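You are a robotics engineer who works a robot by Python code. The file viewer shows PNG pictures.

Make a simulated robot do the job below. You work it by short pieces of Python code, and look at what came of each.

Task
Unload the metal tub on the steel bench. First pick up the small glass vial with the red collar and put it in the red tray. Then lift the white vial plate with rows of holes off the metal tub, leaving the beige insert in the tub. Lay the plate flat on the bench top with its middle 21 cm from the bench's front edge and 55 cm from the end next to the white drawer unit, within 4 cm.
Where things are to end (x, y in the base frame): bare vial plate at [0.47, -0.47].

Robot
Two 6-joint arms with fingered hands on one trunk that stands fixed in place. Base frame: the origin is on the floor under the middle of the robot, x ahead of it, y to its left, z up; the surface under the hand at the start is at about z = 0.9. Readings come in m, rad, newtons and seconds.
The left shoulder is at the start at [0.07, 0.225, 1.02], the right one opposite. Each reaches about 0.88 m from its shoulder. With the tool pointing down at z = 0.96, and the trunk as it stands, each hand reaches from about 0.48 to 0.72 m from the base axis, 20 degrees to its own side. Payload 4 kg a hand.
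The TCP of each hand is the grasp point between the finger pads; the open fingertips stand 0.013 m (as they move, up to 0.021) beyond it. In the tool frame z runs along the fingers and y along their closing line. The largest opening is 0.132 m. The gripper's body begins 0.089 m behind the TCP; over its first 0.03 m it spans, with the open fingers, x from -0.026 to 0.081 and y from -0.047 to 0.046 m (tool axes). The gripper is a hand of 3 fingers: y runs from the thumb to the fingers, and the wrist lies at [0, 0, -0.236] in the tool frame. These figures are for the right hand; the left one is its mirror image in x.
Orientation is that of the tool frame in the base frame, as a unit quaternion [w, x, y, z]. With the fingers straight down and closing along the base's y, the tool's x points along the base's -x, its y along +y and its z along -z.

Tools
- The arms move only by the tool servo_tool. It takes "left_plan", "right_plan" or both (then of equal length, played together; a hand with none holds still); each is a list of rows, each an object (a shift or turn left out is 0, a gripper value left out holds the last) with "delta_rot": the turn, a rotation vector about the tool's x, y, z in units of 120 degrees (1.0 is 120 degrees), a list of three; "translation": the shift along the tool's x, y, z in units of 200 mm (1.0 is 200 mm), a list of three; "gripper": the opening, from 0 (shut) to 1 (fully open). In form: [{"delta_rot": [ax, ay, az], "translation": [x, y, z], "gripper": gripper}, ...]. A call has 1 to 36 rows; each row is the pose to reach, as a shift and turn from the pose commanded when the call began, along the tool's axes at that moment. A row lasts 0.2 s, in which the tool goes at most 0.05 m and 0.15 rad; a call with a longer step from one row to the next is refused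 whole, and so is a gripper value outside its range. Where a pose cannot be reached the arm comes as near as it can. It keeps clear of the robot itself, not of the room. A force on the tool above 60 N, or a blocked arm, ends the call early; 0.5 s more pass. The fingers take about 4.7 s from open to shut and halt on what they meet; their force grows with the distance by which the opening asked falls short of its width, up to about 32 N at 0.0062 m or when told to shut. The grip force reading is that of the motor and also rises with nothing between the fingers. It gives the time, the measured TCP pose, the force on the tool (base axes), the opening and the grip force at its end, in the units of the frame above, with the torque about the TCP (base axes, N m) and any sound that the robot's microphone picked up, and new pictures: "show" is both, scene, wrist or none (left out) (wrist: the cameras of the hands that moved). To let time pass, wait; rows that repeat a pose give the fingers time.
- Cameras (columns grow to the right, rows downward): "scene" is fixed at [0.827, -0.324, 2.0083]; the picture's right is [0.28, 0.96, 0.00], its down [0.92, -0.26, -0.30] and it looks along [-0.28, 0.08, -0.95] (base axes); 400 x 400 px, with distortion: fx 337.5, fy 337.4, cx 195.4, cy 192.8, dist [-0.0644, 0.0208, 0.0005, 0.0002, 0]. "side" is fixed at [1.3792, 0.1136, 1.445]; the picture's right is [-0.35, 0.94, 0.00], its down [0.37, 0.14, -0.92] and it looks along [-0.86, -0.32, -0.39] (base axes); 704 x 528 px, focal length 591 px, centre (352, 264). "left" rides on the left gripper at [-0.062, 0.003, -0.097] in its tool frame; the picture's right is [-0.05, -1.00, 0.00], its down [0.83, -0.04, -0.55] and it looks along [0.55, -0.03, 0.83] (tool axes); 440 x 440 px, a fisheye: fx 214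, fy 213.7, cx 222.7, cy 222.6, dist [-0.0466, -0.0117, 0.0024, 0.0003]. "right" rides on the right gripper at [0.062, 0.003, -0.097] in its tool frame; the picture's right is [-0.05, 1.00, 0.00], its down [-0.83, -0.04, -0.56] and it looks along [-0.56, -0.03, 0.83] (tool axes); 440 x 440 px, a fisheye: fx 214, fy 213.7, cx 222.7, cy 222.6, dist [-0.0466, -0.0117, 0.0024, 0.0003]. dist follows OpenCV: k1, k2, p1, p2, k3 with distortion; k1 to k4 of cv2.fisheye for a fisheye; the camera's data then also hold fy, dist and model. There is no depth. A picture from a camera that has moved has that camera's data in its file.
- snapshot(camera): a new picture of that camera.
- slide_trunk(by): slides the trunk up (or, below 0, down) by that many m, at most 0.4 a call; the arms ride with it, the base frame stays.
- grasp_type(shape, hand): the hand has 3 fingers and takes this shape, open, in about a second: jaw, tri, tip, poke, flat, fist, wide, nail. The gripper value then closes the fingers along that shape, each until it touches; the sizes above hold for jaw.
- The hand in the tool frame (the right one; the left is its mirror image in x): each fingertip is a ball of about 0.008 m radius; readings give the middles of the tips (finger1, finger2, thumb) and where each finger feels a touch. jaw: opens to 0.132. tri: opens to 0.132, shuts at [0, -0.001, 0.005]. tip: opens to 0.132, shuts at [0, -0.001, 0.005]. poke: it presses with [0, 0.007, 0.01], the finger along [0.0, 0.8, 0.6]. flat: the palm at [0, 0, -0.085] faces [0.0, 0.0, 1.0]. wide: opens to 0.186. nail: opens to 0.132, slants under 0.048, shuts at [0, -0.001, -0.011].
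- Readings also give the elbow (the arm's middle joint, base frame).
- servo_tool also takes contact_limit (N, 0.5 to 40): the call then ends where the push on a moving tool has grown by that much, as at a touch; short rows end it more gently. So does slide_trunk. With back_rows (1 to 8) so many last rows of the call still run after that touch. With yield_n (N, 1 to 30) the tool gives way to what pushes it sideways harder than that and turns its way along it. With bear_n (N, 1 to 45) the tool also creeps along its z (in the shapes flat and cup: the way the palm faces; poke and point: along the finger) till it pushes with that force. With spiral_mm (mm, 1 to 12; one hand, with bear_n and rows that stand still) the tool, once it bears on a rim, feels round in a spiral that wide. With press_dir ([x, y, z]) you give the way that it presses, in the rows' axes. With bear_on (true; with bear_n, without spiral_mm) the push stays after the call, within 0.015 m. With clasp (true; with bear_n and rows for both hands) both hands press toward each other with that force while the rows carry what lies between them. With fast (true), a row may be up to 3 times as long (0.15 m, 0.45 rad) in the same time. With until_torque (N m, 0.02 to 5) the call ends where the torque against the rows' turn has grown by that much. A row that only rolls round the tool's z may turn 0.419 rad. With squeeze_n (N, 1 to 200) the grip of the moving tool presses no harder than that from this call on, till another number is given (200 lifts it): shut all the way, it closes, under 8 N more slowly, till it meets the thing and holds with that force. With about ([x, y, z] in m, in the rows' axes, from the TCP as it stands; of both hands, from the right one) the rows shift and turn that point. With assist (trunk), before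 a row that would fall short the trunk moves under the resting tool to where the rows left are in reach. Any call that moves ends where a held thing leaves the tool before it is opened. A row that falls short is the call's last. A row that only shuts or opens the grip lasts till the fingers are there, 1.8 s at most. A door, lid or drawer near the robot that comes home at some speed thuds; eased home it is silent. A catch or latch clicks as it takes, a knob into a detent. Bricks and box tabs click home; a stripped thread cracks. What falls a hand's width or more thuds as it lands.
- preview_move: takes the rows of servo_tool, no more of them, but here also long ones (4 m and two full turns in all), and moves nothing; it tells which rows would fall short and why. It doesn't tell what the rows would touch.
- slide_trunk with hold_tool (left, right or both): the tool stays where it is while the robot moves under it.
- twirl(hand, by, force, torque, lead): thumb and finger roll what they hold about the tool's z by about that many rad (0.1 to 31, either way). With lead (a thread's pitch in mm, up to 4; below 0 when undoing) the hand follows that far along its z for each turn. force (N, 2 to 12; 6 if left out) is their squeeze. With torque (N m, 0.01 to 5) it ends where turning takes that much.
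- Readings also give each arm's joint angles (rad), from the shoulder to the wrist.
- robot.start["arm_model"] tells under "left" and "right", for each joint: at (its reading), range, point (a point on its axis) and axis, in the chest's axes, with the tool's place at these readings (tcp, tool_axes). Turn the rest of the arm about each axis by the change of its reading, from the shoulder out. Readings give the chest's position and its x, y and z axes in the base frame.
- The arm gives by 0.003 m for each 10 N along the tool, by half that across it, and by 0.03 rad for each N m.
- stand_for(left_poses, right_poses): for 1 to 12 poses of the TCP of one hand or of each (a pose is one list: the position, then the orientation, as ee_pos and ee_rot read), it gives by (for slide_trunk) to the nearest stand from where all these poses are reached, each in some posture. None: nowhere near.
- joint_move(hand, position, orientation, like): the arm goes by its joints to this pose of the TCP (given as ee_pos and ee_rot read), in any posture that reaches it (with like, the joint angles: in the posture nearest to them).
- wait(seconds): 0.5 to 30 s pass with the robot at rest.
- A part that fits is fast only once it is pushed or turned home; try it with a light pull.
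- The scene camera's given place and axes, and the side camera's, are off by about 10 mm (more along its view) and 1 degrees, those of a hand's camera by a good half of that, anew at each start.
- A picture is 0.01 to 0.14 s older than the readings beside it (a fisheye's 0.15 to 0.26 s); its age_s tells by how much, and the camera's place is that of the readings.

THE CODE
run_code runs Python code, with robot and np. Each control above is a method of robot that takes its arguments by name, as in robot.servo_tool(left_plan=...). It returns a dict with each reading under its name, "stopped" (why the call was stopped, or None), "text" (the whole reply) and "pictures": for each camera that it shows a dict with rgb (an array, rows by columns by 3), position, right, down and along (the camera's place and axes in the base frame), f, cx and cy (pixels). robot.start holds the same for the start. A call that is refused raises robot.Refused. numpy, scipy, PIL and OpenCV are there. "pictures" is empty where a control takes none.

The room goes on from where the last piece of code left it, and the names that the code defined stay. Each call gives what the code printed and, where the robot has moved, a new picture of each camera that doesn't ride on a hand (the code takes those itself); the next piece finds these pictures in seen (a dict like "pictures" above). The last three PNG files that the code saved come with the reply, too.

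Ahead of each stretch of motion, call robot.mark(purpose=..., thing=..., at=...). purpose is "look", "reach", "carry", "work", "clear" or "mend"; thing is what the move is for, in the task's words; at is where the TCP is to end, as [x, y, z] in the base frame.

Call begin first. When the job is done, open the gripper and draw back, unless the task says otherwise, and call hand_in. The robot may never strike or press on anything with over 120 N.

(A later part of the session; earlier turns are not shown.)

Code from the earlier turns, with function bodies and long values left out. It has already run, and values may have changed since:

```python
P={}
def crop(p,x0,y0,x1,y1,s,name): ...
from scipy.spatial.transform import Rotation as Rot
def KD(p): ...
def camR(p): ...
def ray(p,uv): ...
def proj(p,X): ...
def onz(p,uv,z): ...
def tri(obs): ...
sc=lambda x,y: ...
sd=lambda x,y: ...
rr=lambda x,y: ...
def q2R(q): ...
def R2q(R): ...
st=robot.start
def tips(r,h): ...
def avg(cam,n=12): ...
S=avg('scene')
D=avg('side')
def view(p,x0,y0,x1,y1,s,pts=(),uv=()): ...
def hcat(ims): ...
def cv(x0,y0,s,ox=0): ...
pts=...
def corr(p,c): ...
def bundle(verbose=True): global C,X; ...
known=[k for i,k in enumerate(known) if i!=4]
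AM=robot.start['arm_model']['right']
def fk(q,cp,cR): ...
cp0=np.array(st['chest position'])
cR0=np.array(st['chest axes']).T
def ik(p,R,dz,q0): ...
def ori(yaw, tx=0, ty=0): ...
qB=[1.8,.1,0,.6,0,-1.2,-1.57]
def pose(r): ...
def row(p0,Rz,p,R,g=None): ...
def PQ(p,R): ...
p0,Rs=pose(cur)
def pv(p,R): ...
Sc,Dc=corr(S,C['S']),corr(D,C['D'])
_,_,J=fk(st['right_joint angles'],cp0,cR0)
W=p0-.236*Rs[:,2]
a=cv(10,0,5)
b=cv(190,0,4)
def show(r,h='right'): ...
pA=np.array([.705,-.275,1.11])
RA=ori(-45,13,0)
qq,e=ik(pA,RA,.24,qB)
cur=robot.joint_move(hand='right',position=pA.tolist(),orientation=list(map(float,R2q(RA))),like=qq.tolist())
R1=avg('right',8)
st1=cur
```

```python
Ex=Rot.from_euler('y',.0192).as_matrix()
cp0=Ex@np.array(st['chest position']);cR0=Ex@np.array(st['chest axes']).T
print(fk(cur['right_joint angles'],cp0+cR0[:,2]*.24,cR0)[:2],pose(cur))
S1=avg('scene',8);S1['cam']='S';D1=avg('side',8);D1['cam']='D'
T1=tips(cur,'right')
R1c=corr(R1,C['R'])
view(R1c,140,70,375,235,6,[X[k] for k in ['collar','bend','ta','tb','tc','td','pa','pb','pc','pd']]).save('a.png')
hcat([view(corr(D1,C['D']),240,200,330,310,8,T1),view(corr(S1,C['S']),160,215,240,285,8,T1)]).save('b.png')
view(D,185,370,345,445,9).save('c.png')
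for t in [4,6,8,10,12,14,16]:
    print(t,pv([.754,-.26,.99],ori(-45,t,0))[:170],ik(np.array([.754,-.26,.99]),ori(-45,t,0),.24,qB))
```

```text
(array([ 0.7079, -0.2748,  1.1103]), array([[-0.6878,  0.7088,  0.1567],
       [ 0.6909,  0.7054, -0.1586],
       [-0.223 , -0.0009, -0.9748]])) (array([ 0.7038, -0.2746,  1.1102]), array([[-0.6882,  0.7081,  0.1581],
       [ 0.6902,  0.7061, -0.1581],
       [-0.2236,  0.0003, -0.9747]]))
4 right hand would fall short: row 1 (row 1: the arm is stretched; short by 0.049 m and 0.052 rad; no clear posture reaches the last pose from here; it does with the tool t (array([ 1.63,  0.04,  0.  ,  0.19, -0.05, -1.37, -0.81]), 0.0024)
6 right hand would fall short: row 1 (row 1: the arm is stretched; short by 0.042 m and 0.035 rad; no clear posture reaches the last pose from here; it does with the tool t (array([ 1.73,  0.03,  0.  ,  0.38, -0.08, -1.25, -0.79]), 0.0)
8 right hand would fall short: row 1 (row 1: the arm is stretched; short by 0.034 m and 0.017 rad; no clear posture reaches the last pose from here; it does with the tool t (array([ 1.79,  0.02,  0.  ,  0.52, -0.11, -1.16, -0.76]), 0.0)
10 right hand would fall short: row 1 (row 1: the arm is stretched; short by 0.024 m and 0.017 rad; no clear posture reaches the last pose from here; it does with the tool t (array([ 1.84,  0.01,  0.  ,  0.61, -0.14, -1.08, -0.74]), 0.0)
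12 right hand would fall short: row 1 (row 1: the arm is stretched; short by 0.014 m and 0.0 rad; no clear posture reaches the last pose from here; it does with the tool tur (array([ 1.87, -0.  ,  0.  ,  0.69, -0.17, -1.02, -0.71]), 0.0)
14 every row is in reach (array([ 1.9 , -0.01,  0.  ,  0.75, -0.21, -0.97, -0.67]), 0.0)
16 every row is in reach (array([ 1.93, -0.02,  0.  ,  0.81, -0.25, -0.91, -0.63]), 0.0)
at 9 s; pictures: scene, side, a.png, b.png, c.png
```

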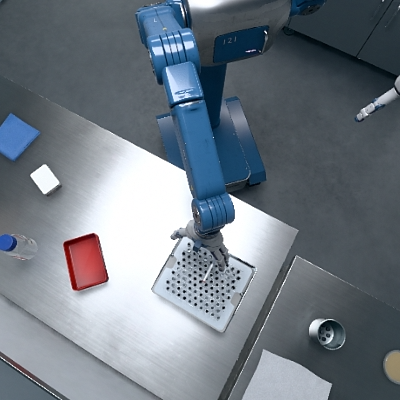

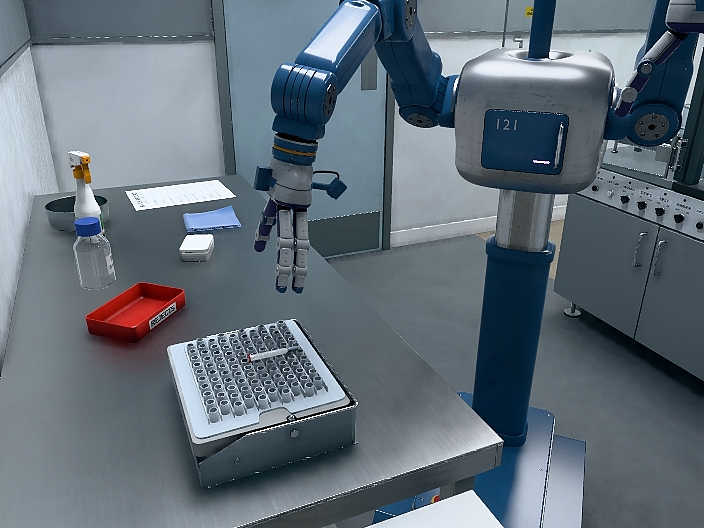

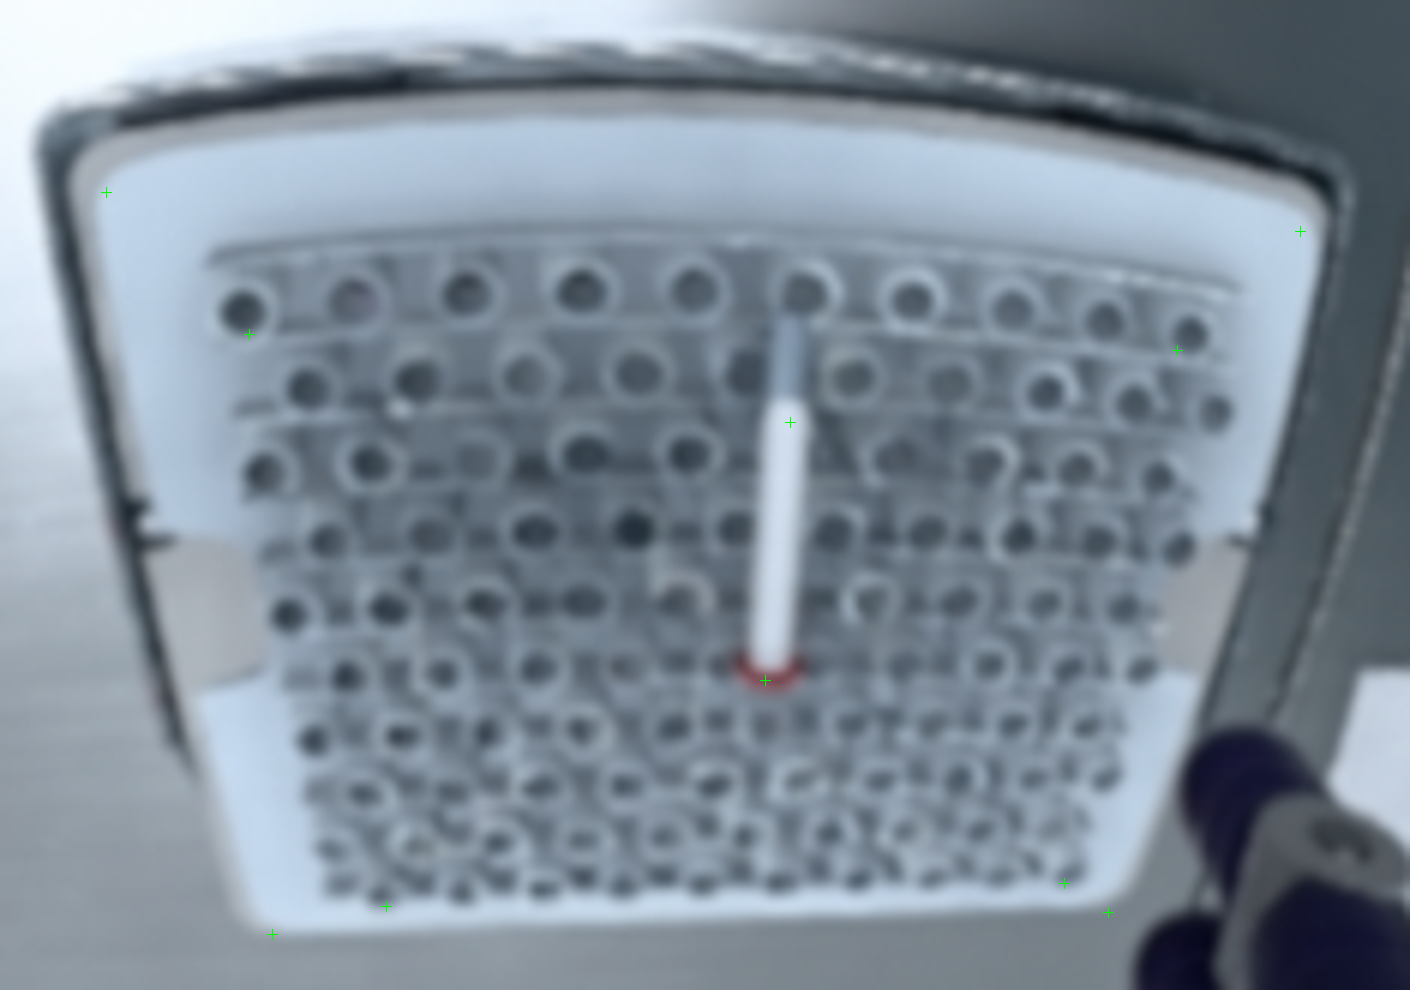

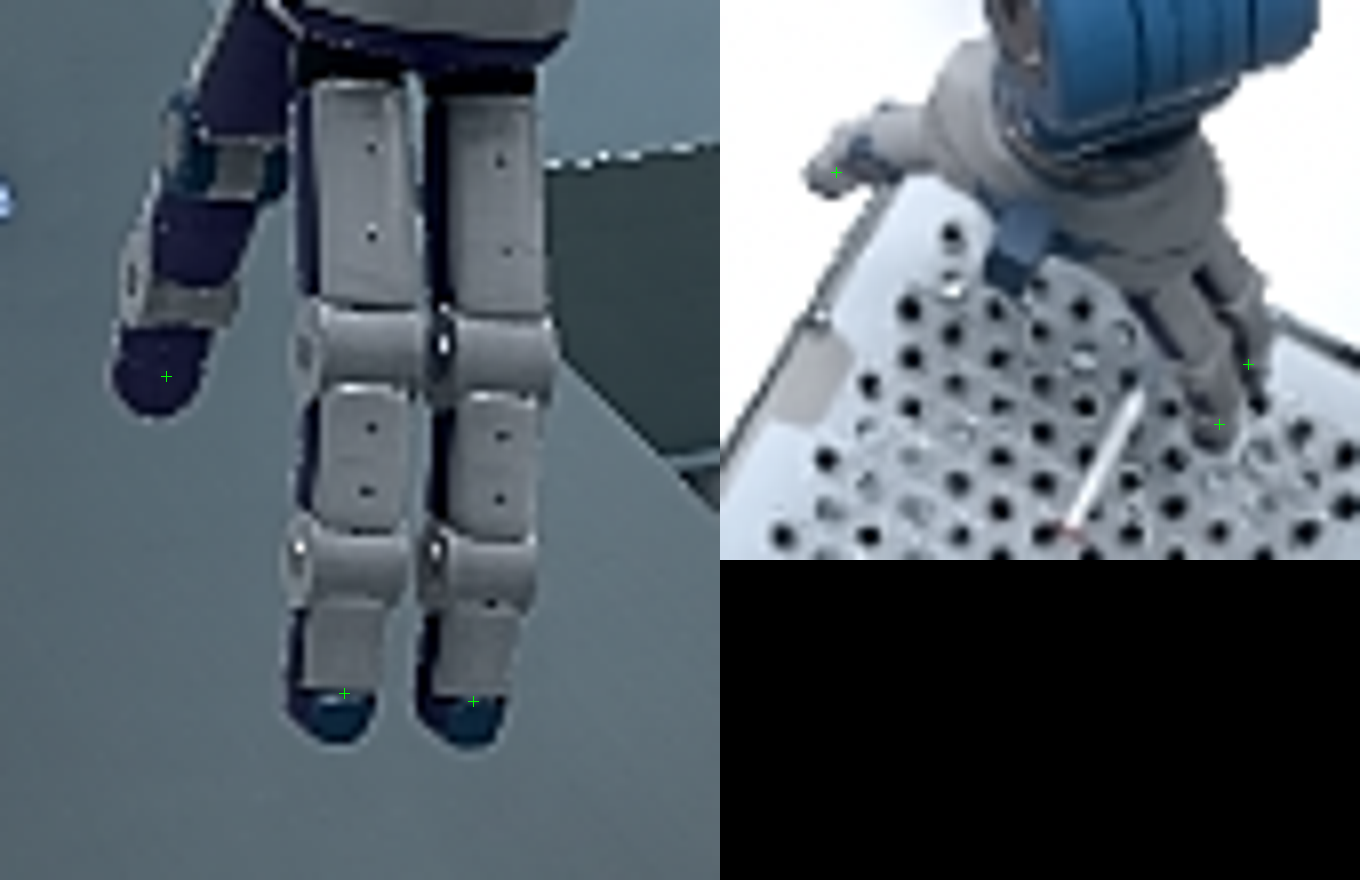

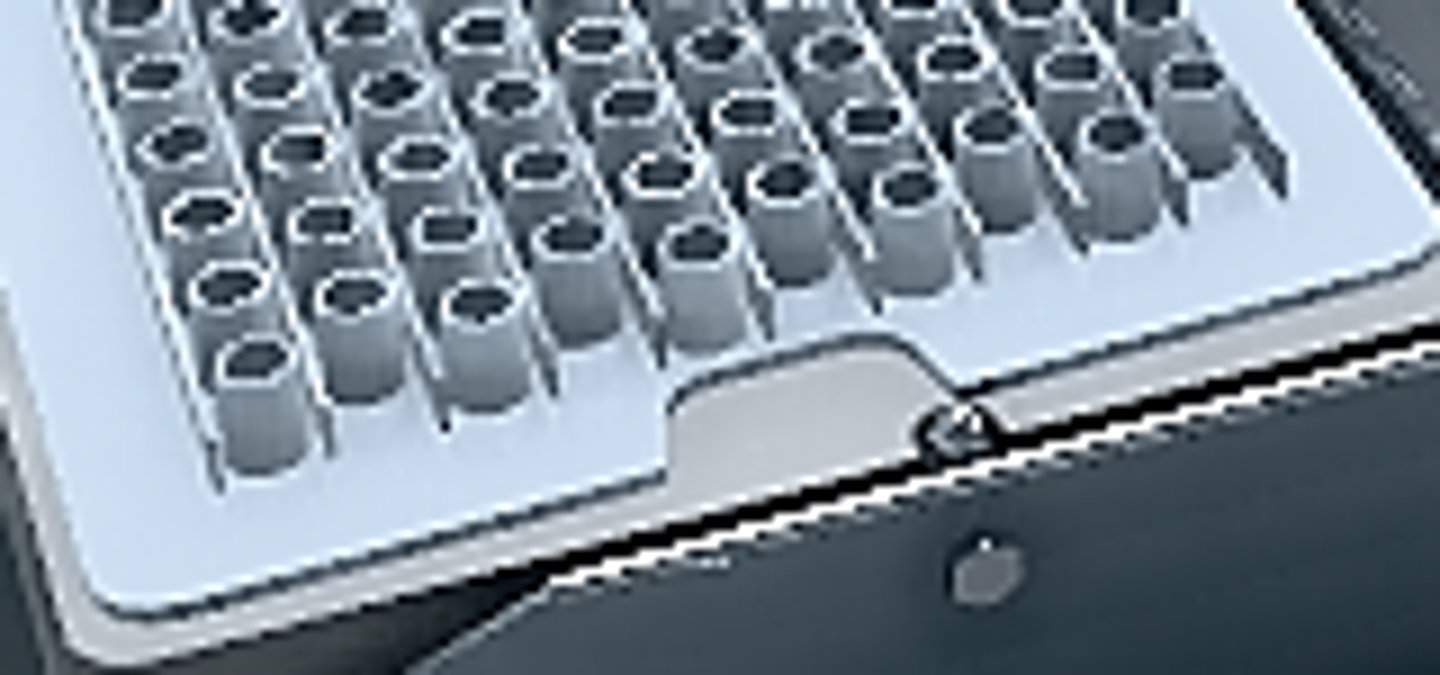

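```python
r5=cv(140,70,6);d5=cv(240,200,8);s5=cv(160,215,8,720)
for k,uv in {'collar':(769,668),'bend':(789,405),'tc':(243,311),'tb':(1189,333),'td':(381,893),'ta':(1071,873),'pc':(103,165),'pb':(1313,213),'pd':(262,925),'pa':(1120,898)}.items(): pts[k].append((R1,r5(*uv),.5 if k[0]!='p' and k!='bend' else 1.2))
known+=[(D1,d5(158,373),T1[2],.6),(D1,d5(333,697),T1[1],.6),(D1,d5(462,701),T1[0],.6),(S1,s5(832,172),T1[2],.5),(S1,s5(1215,424),T1[1],.5)]
bundle()
robot.mark(purpose='reach',thing='small glass vial with the red collar',at=[.755,-.26,1.02])
cur=robot.grasp_type(shape='nail',hand='right');show(cur)
```

```text
25.880020169374397 {'S': array([ 0.0019, -0.0062,  0.0125,  0.0035,  0.0028, -0.004 ]), 'D': array([-0.0031, -0.0037, -0.0046, -0.0157, -0.0164, -0.0106]), 'R': array([-0.0024, -0.0045, -0.0022, -0.0133,  0.0042, -0.0113])}
collar [ 0.7786 -0.2813  0.9938] [[-0.0, -0.2], [-0.4, 0.0], [0.2, 0.3], [0.0, -0.1]]
bend [ 0.7391 -0.2423  0.9927] [[0.2, -0.6], [-1.2, 0.1], [0.3, -0.2]]
ta [ 0.887  -0.2683  0.9858] [[0.2, -0.0], [-0.1, -0.2], [-0.0, 0.1]]
tb [ 0.7797 -0.1746  0.987 ] [[0.1, -0.2], [-0.1, 0.3], [-0.1, 0.0]]
tc [ 0.662  -0.2929  0.9871] [[-0.1, -0.3], [0.1, 0.7], [0.0, 0.1]]
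td [ 0.7687 -0.3865  0.9858] [[-0.1, -0.0], [0.1, -0.2], [0.1, 0.1]]
pa [ 0.925  -0.2681  0.9721] [[-0.0, -0.0], [0.2, 0.2], [-0.7, 1.0]]
pb [ 0.7845 -0.1318  0.9719] [[-0.0, 0.1], [0.2, -0.1], [-0.4, 0.3]]
pc [ 0.6258 -0.2915  0.9726] [[0.2, -0.1], [-0.2, 0.4], [0.2, -0.8], [-0.2, 0.9]]
pd [ 0.7631 -0.4276  0.9712] [[-0.5, 0.5], [0.9, -0.4], [-0.0, 0.3], [0.9, -0.1]]
bc [0.7055 0.0705 0.8992] [[-0.5, 0.3], [0.4, -0.1]]
w1 [ 0.2555 -0.6945  0.9345] [[-0.1, 0.3], [1.0, 0.0], [-0.3, -0.1]]
w2 [ 0.3363 -0.656   0.9343] [[-0.1, 0.5], [0.0, -0.4], [0.2, -0.4]]
w3 [ 0.3638 -0.7114  0.9342] [[0.1, -0.0], [-0.1, -0.2], [-0.1, 0.1]]
w4 [ 0.2827 -0.7499  0.9348] [[0.1, -0.2], [-0.3, 0.5], [0.0, -0.0]]
r1 [ 0.5382 -0.5735  0.9366] [[0.0, -0.1], [-0.1, 0.0]]
r2 [ 0.6922 -0.5641  0.9365] [[-0.3, -0.4], [-0.2, 0.2], [1.1, 0.3]]
r3 [ 0.6951 -0.6684  0.9363] [[0.1, 0.1], [0.0, -0.3], [-0.2, -0.1]]
r4 [ 0.5431 -0.6739  0.9369] [[0.2, 0.1], [0.0, 0.1], [-0.5, -0.3]]
[[-0.7, -0.5], [-0.0, -0.2], [-0.3, -0.0], [0.3, 0.3], [-0.3, -0.5], [0.2, -0.0], [-0.3, 0.1], [-0.9, -0.3], [-4.7, -1.5], [-2.0, -2.9], [-0.1, -1.3], [0.2, 0.3], [-0.0, -0.5], [-0.0, 0.0], [0.1, 0.1], [0.0, 0.4]]
time: 10.1
right_ee_pos: [0.7052, -0.2747, 1.1094]
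right_ee_rot: [0.104, 0.381, 0.918, -0.043]
right_force: [-0.4, 0.5, 0.1]
right_ft_torque: [0.0, 0.01, 0.02]
right_width: 0.132
right_grip_force: 0.0
right_shape: nail
right_fingertips: [[0.0118, 0.0738, 0.0053], [-0.0113, 0.0743, 0.0044], [0.0004, -0.0758, 0.0034]]
right_joint angles: [2.267, 0.024, 0.0, 1.08, -0.202, -1.016, -0.709]
right_elbow: [0.3349, -0.2311, 1.4426]
trunk travel left (down, up): [-0.793, 0.047]
chest position: [0.0239, -0.0003, 1.2605]
chest axes: [[0.9998, 0.0001, -0.0192], [-0.0001, 1.0, 0.0], [0.0192, 0.0, 0.9998]]
at 10 s; pictures: scene, side
```

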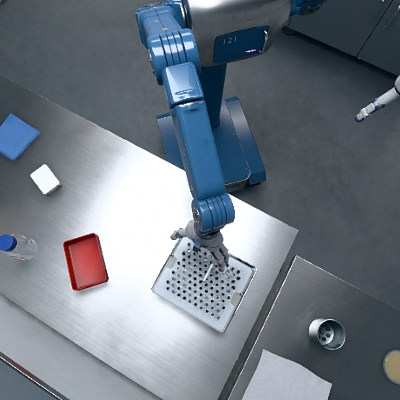

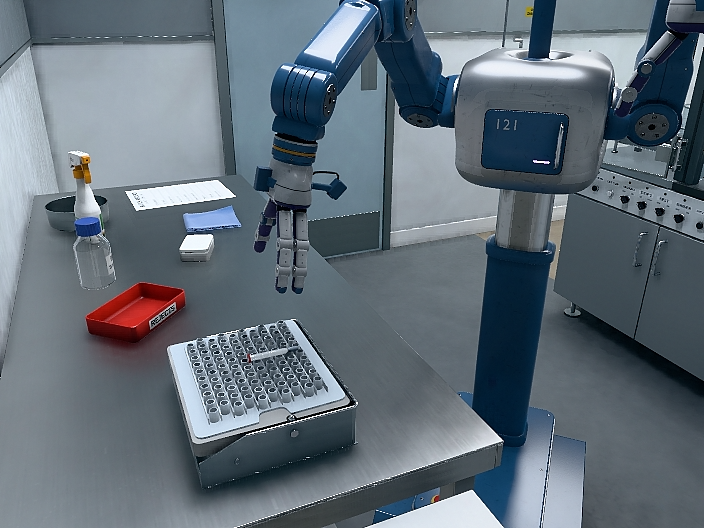

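```python
from scipy.spatial.transform import Slerp
from scipy.interpolate import PchipInterpolator
cmd=[pA.copy(),RA.copy()]
def ease(t): return t*t*(3-2*t)
def line(p,R,n,g0=None,g1=None,start=None,e=ease):
    a,Ra=start or cmd;sl=Slerp([0,1],Rot.from_matrix([Ra,R]));o=[]
    for i in range(1,n+1):
        s=e(i/n);o.append((a+(np.array(p)-a)*s,sl(s).as_matrix(),None if g1 is None else g0+(g1-g0)*i/n))
    return o
def rows(path): return [row(cmd[0],cmd[1],p,R,g) for p,R,g in path]
def go(path,**k):
    global cur,cmd
    cur=robot.servo_tool(right_plan=rows(path),**k);show(cur)
    cmd=[np.array(path[-1][0]),path[-1][1]] if not cur['stopped'] else list(pose(cur))
    p,R=pose(cur);print('err',p-path[-1][0],Rot.from_matrix(R@path[-1][1].T).as_rotvec());print('tips',tips(cur,'right'))
pB=np.array([.753,-.256,1.03]);RB=ori(-45,12,0)
path=line(pB,RB,18,1,.17)
print(robot.preview_move(right_plan=rows(path))['text'])
robot.mark(purpose='reach',thing='small glass vial with the red collar',at=pB.tolist())
go(path)
R2=avg('right',8);R2['cam']='R';D2=avg('side',8);D2['cam']='D';st2=cur;T2=tips(cur,'right')
view(corr(R2,C['R']),70,40,390,340,4,list(T2)+[X['collar'],X['bend']]).save('a.png')
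view(corr(D2,C['D']),215,260,335,380,8,list(T2)).save('b.png')
```

```text
right hand would fall short: row 17, 18 (row 17: the arm is stretched; short by 0.003 m and 0.0 rad; no clear posture reaches the last pose from here; it does with the tool turned by [0.0, -0.262, 0.035] rad about the base axes; with assist the robot looks for a place from which the rows are in reach)
right fingertips at the last pose, as now bent (base frame): [[0.798, -0.196, 1.023], [0.814, -0.213, 1.028], [0.701, -0.31, 1.026]]
time: 14.7
right_ee_pos: [0.751, -0.2559, 1.0328]
right_ee_rot: [0.087, 0.382, 0.919, -0.041]
right_force: [-0.4, -0.3, 0.2]
right_ft_torque: [0.01, 0.0, 0.02]
right_width: 0.0251
right_grip_force: 7.5
right_shape: nail
right_fingertips: [[0.0116, 0.019, -0.0121], [-0.0124, 0.0194, -0.0124], [-0.0003, -0.0204, -0.0134]]
right_joint angles: [1.918, -0.003, 0.0, 0.644, -0.159, -1.129, -0.719]
right_elbow: [0.3849, -0.225, 1.341]
right joints allow a turn about the tool's z of: [3.665, -2.269]
trunk travel left (down, up): [-0.793, 0.047]
chest position: [0.024, -0.0003, 1.2605]
chest axes: [[0.9998, 0.0001, -0.0193], [-0.0001, 1.0, 0.0], [0.0193, 0.0, 0.9998]]
err [-0.002   0.0001  0.0028] [ 0.0057  0.0183 -0.0034]
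tips [[ 0.7549 -0.2327  1.0423]
 [ 0.7718 -0.2491  1.0472]
 [ 0.735  -0.2686  1.0462]]
at 15 s; pictures: scene, side, a.png, b.png
```

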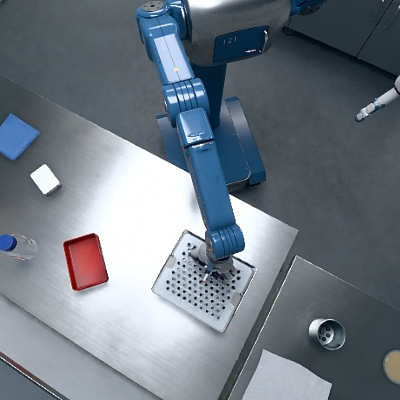

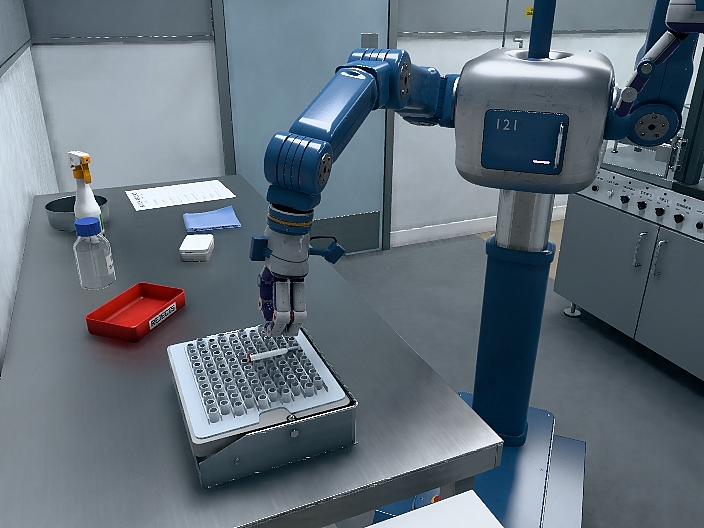

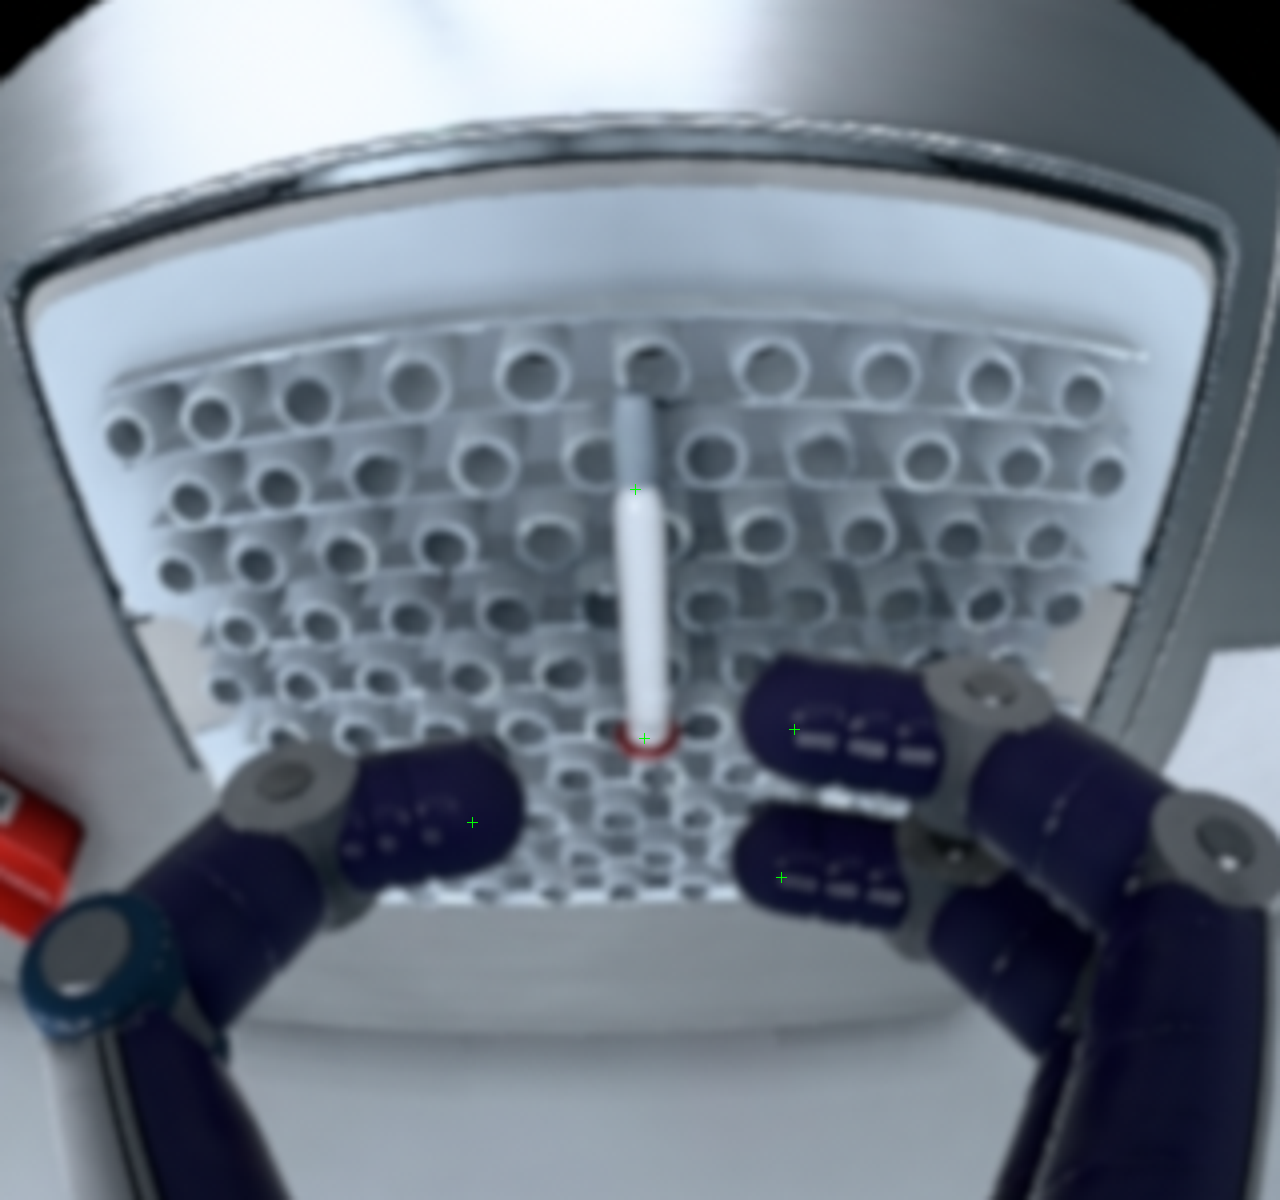

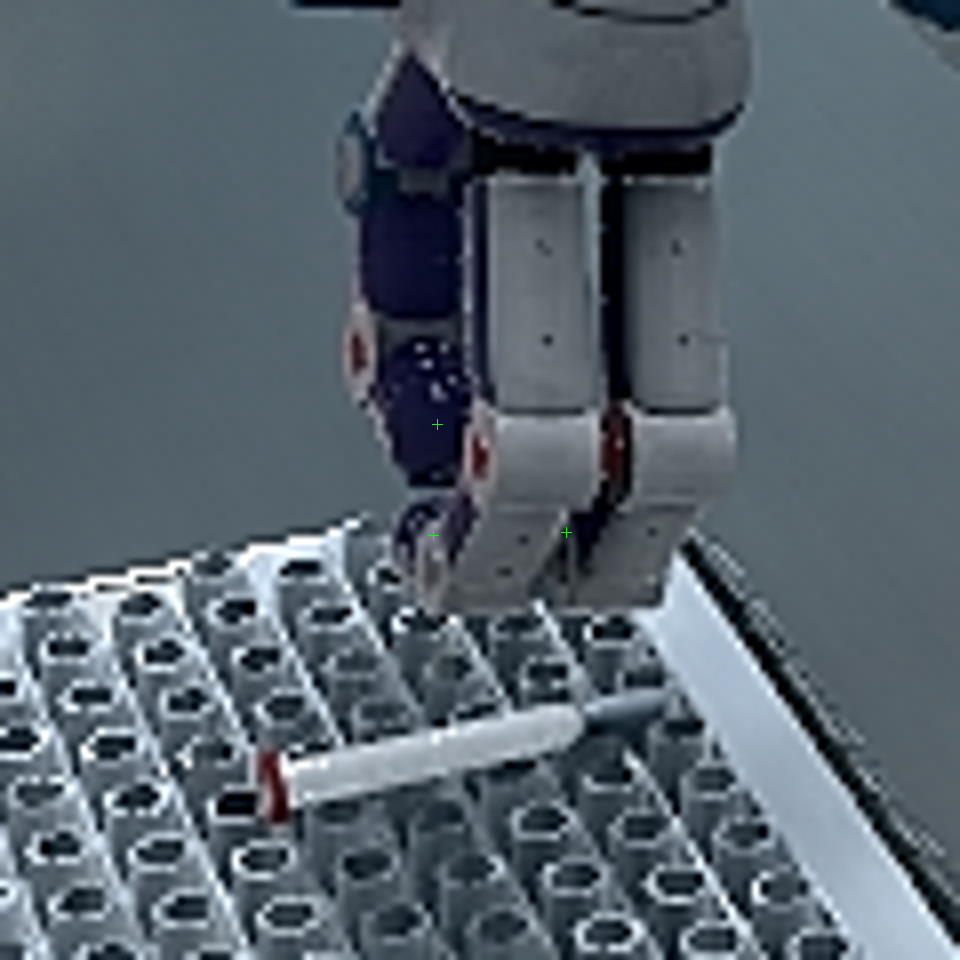

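```python
Rc_t=q2R(st['right_ee_rot']).T@camR(P['right']);pc_t=q2R(st['right_ee_rot']).T@(P['right']['position']-np.array(st['right_ee_pos']))
def pose_from_cam(p):
    R=camR(p)@Rc_t.T;return p['position']-R@pc_t,R
print(pose_from_cam(R2),pose(cur))
r6=cv(70,40,4)
for k,uv in {'collar':(647,736),'bend':(637,494),'tc':(125,438),'tb':(1082,397)}.items(): pts[k].append((R2,r6(*uv),.6 if k!='bend' else 1.2))
bundle(False)
print(C,{k:X[k] for k in ['collar','bend','ta','tb','tc','td','pa','pb','pc','pd']})
for tx,ty in [(6,5),(5,5),(4,4.5),(7,6),(8,6)]:
    R=ori(-45,tx,ty);p=np.array([.758,-.26,.986])
    t=np.array([[.012,.012,-.0115],[-.012,.012,-.0117],[0,-.013,-.0126]])@R.T
    print(tx,ty,t[:,2],ik(p,R,.24,qB),pv(p,R)[:100])
```

```text
(array([ 0.7487, -0.2562,  1.0313]), array([[-0.6948,  0.7074,  0.1294],
       [ 0.6931,  0.7067, -0.1425],
       [-0.1924, -0.0094, -0.9813]])) (array([ 0.751 , -0.2559,  1.0328]), array([[-0.6929,  0.7094,  0.1286],
       [ 0.6952,  0.7047, -0.1419],
       [-0.1913, -0.0089, -0.9815]]))
{'S': array([ 0.0014, -0.0064,  0.0124,  0.0033,  0.0035, -0.0038]), 'D': array([-0.0035, -0.0039, -0.0048, -0.016 , -0.0159, -0.0107]), 'R': array([-0.0028, -0.0047, -0.0024, -0.0141,  0.0057, -0.0097])} {'collar': array([ 0.7787, -0.2811,  0.9936]), 'bend': array([ 0.7393, -0.2424,  0.9928]), 'ta': array([ 0.8872, -0.2683,  0.9859]), 'tb': array([ 0.7801, -0.1745,  0.9873]), 'tc': array([ 0.6621, -0.293 ,  0.9871]), 'td': array([ 0.7687, -0.3865,  0.9858]), 'pa': array([ 0.9252, -0.2681,  0.9722]), 'pb': array([ 0.7847, -0.1317,  0.972 ]), 'pc': array([ 0.6259, -0.2914,  0.9727]), 'pd': array([ 0.7632, -0.4275,  0.9713])}
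6 5 [0.0112 0.0139 0.0114] (array([ 1.82,  0.05,  0.  ,  0.58, -0.02, -1.08, -0.83]), 0.0) right hand would fall short: row 1 (row 1: the arm is stretched; short by 0.034 m and 0.087 rad; no 
5 5 [0.0114 0.0137 0.0114] (array([ 1.8 ,  0.06,  0.  ,  0.53, -0.  , -1.12, -0.84]), 0.0) right hand would fall short: row 1 (row 1: the arm is stretched; short by 0.036 m and 0.105 rad; no 
4 4.5 [0.0115 0.0134 0.0115] (array([ 1.75,  0.06,  0.  ,  0.44,  0.  , -1.19, -0.85]), 0.0) right hand would fall short: row 1 (row 1: the arm is stretched; short by 0.043 m and 0.14 rad; no c
7 6 [0.0111 0.0143 0.0111] (array([ 1.86,  0.05,  0.  ,  0.66, -0.02, -1.01, -0.84]), 0.0) right hand would fall short: row 1 (row 1: the arm is stretched; short by 0.011 m and 0.035 rad; the
8 6 [0.0109 0.0144 0.0111] (array([ 1.88,  0.05,  0.  ,  0.7 , -0.04, -0.98, -0.82]), 0.0) every row is in reach
at 15 s; pictures: scene, side
```

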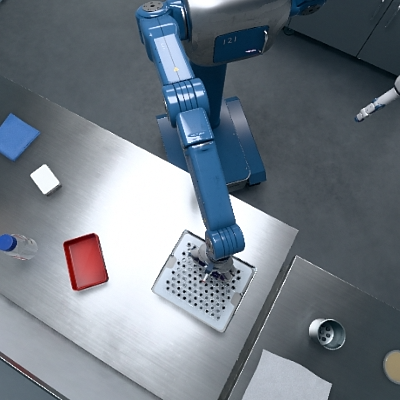

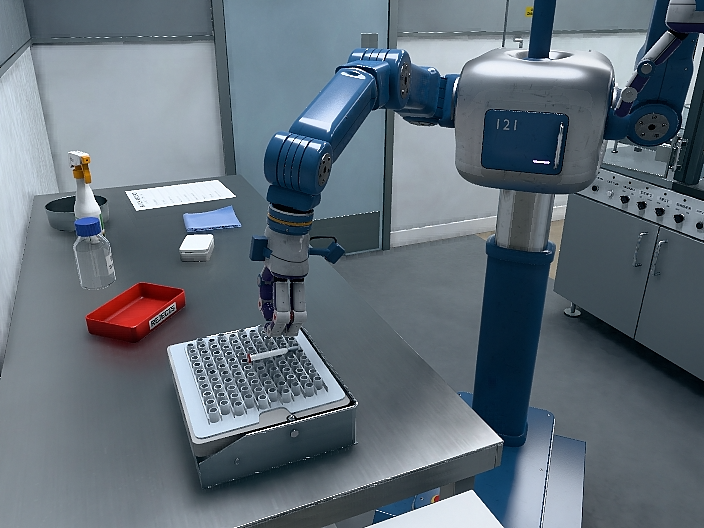

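```python
import re,ast
def sync():
    global cmd
    rng=np.random.default_rng(0);A=[];B=[];ft=np.array(cur['right_fingertips'])
    for i in range(8):
        t=rng.uniform(-1.2,1.2,3)
        tx=robot.preview_move(right_plan=[{'translation':t.tolist()}])['text']
        l=[x for x in tx.split('\n') if 'fingertips' in x][0];B+=ast.literal_eval(l.split(': ',1)[1]);A+=list(ft+t*.2)
    A=np.array(A);B=np.array(B);R=Rot.align_vectors(B-B.mean(0),A-A.mean(0))[0].as_matrix()
    new=[B.mean(0)-R@A.mean(0),R];print('sync',new[0],new[0]-cmd[0],Rot.from_matrix(R@cmd[1].T).as_rotvec());cmd=new
print(pose_from_cam(R1)[0],pose(st1)[0])
sync()
```

```text
[ 0.703  -0.2747  1.1115] [ 0.7038 -0.2746  1.1102]
sync [ 0.7498 -0.2563  1.0307] [-0.0032 -0.0003  0.0007] [ 0.0002 -0.0045  0.0009]
at 15 s; pictures: scene, side
```

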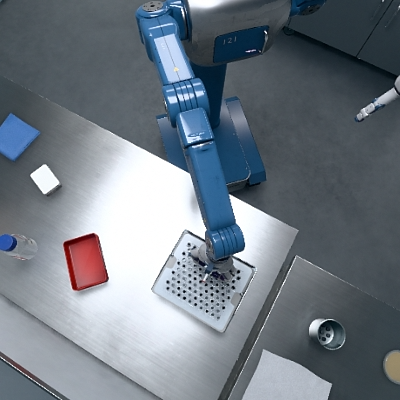

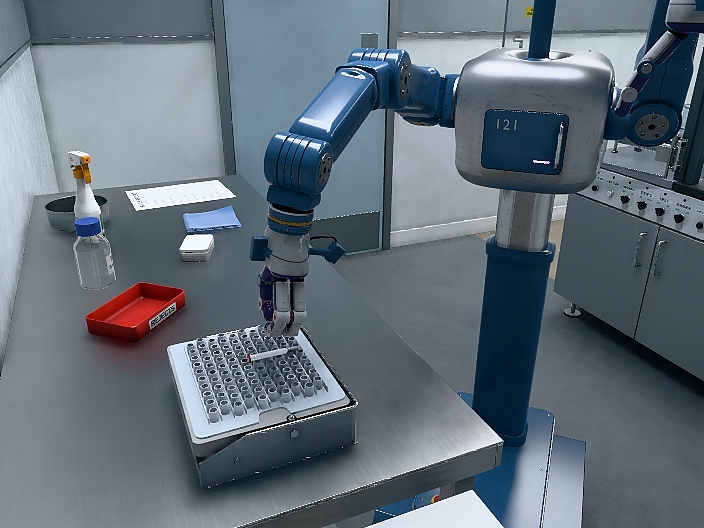

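```python
RG=ori(-45,8.5,6.2);vial=np.array([.7572,-.2598,.993])
pG=vial-RG@np.array([0,-.0006,-.007]);print(pG)
p1=np.r_[pG[:2],1.004];p2=np.r_[pG[:2],.9835]
path=line(p1,RG,6,.17,.16,e=lambda t:np.sin(t*np.pi/2)*.6+.4*t)+line(p2,RG,12,.16,.16,start=[p1,RG],e=lambda t:1-(1-t)**1.4)
print(robot.preview_move(right_plan=rows(path))['text'])
robot.mark(purpose='reach',thing='small glass vial with the red collar',at=pG.tolist())
go(path,contact_limit=2.5)
R3=avg('right',6);R3['cam']='R';D3=avg('side',6);T3=tips(cur,'right')
view(corr(R3,C['R']),130,130,330,300,6,list(T3)+[X['collar'],X['bend']]).save('a.png')
view(corr(D3,C['D']),215,280,335,400,8,list(T3)).save('b.png')
```

```text
[ 0.7589 -0.2596  0.9862]
right hand would fall short: row 5, 6, 7, 8, 9, 10, 11, 12, 13, 14, 15, 16, 17, 18 (row 5: the arm is stretched; short by 0.005 m and 0.017 rad; no clear posture reaches the last pose from here; it does with the tool turned by [0.0, -0.262, 0.0] rad about the base axes; with assist the robot looks for a place from which the rows are in reach)
right fingertips at the last pose, as now bent (base frame): [[0.762, -0.237, 0.996], [0.779, -0.254, 0.999], [0.743, -0.274, 0.994]]
time: 16.4
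right_ee_pos: [0.7574, -0.2591, 1.0103]
right_ee_rot: [0.08, 0.378, 0.922, 0.005]
right_force: [-0.1, -0.5, -0.3]
right_ft_torque: [0.02, 0.01, 0.0]
right_width: 0.0215
right_grip_force: 0.0
right_shape: nail
right_fingertips: [[0.0125, 0.0191, -0.0112], [-0.0118, 0.0192, -0.0105], [-0.0007, -0.0196, -0.0117]]
right_joint angles: [1.878, 0.035, 0.0, 0.63, -0.065, -1.077, -0.801]
right_elbow: [0.3887, -0.2361, 1.3283]
right hand out of reach, approached as far as the arm can: row 5 (row 5: the arm is stretched; short by 0.005 m and 0.017 rad)
right joints allow a turn about the tool's z of: [3.84, -2.094]
trunk travel left (down, up): [-0.793, 0.047]
chest position: [0.0241, -0.0002, 1.2605]
chest axes: [[0.9998, 0.0001, -0.0194], [-0.0001, 1.0, -0.0001], [0.0194, 0.0001, 0.9998]]
err [-0.0015  0.0005  0.0268] [-0.0235  0.0292 -0.0034]
tips [[ 0.7602 -0.2362  1.0209]
 [ 0.7775 -0.2531  1.0237]
 [ 0.7425 -0.273   1.0206]]
at 16 s; pictures: scene, side, a.png, b.png
```

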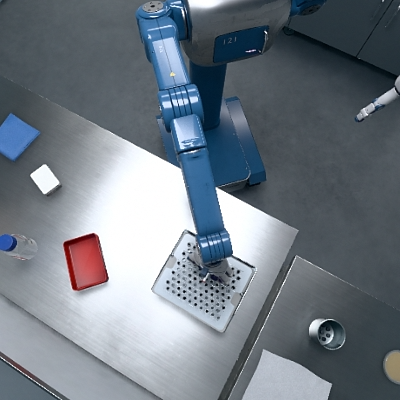

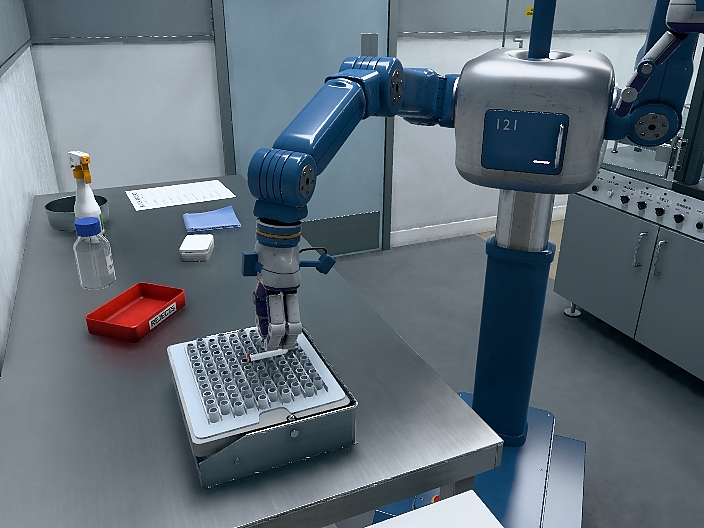

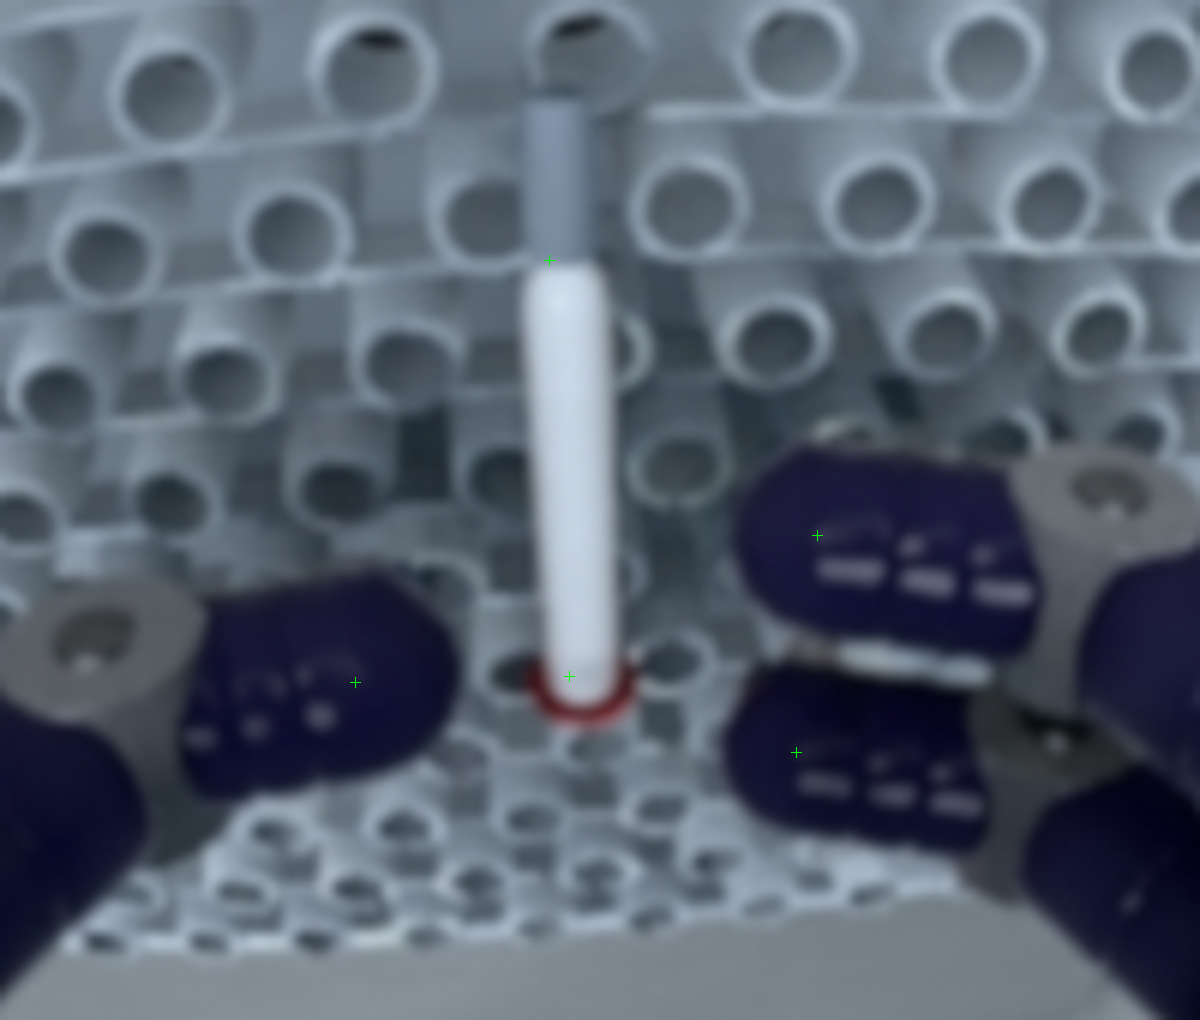

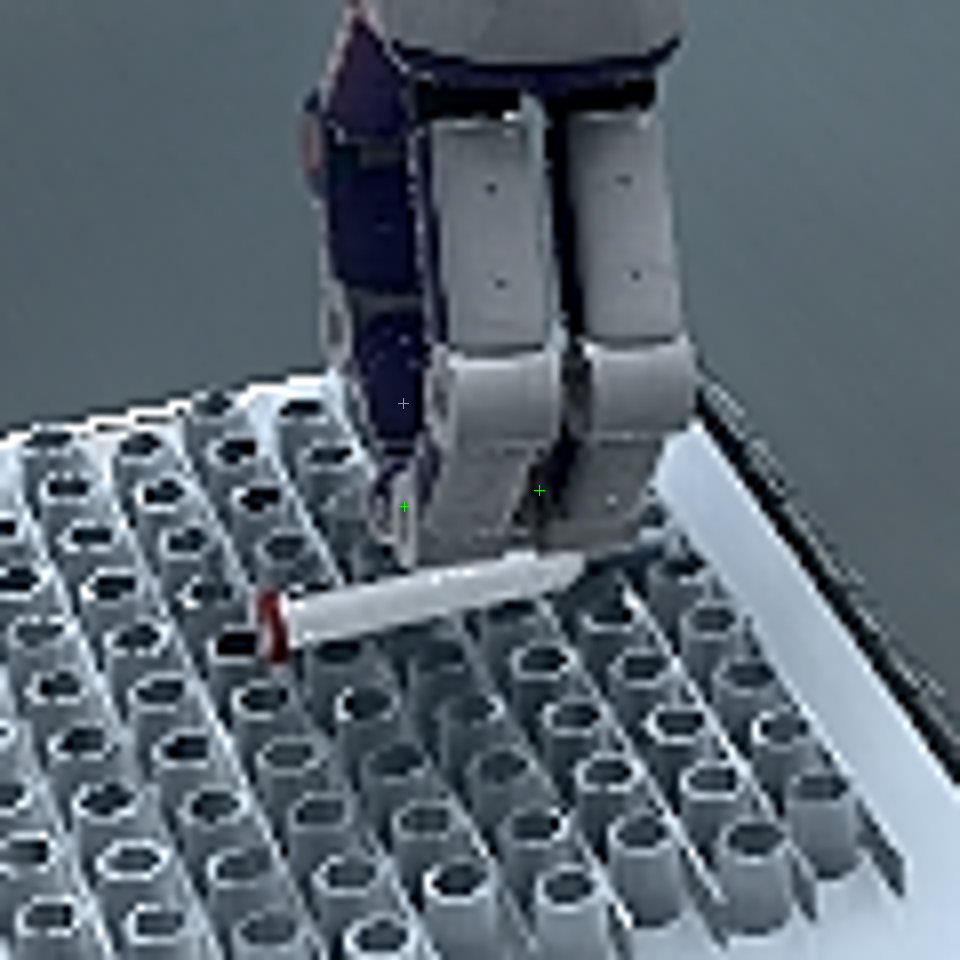

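```python
def ok(path):
    t=robot.preview_move(right_plan=rows(path))['text'];return t.startswith('every row'),t.split('\n')[0][:160]
sync();print(pose_from_cam(R3))
vial=np.array([.7572,-.2590,.993])
for tx,ty in [(8.5,6.8),(9,7),(9.5,7.4),(10,7.8),(10.5,8.2),(11,8.5)]:
    RG=ori(-45,tx,ty);pG=vial-RG@np.array([0,-.0006,-.007])
    p1=np.r_[pG[:2],1.0];p2=np.r_[pG[:2],.9825]
    path=line(p1,RG,3,e=lambda t:t)+line(p2,RG,11,start=[p1,RG],e=lambda t:1-(1-t)**1.4)
    o=ok(path+[(p2+[.002,0,0],RG,None)]);print(tx,ty,o)
    if o[0]:break
assert o[0]
robot.mark(purpose='reach',thing='small glass vial with the red collar',at=pG.tolist())
go(path,contact_limit=2.5)
def look():
    global Rw,Dw,Tw
    Rw=avg('right',6);Rw['cam']='R';Dw=avg('side',6);Dw['cam']='D';Tw=tips(cur,'right');print('cam pose',pose_from_cam(Rw)[0])
look()
view(corr(Rw,C['R']),130,130,330,300,6,list(Tw)+[X['collar'],X['bend']]).save('a.png')
view(corr(Dw,C['D']),215,280,335,400,8,list(Tw)).save('b.png')
```

```text
sync [ 0.755  -0.2589  1.0102] [-0.0039  0.0006  0.0267] [-0.0249  0.0051 -0.0042]
(array([ 0.7555, -0.2581,  1.0099]), array([[-0.7015,  0.6964,  0.1512],
       [ 0.6981,  0.7142, -0.0511],
       [-0.1437,  0.0697, -0.9872]]))
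8.5 6.8 (False, 'right hand would fall short: row 15 (row 15: the arm is stretched; short by 0.004 m and 0.0 rad; no clear posture reaches the last pose from here; it does with ')
9 7 (True, 'every row is in reach')
time: 19.5
right_ee_pos: [0.7593, -0.258, 0.9861]
right_ee_rot: [0.088, 0.375, 0.923, 0.022]
right_force: [0.2, -0.8, 1.2]
right_ft_torque: [-0.03, 0.04, 0.02]
right_width: 0.0219
right_grip_force: 0.0
right_shape: nail
right_fingertips: [[0.0125, 0.0191, -0.0112], [-0.0118, 0.0192, -0.0105], [-0.0007, -0.0196, -0.0117]]
right_touch: [-, -, [0.005, -0.0219, -0.0042]]
right_joint angles: [1.855, 0.045, 0.0, 0.663, -0.035, -0.991, -0.827]
right_elbow: [0.3885, -0.2409, 1.323]
right joints allow a turn about the tool's z of: [3.84, -2.094]
trunk travel left (down, up): [-0.793, 0.047]
chest position: [0.0238, -0.0002, 1.2605]
chest axes: [[0.9998, 0.0, -0.0191], [0.0, 1.0, 0.0], [0.0191, 0.0, 0.9998]]
stopped in row 13 (right hand): the force on the tool changed by as much as was asked; the commanded pose now lies on the row's line, as far along as the tool got
err [0.0003 0.0007 0.0036] [-0.0025  0.0176  0.0035]
tips [[ 0.7616 -0.2353  0.9973]
 [ 0.7789 -0.2522  1.0002]
 [ 0.7442 -0.2723  0.9956]]
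cam pose [ 0.7571 -0.2573  0.9866]
at 20 s; pictures: scene, side, a.png, b.png
```

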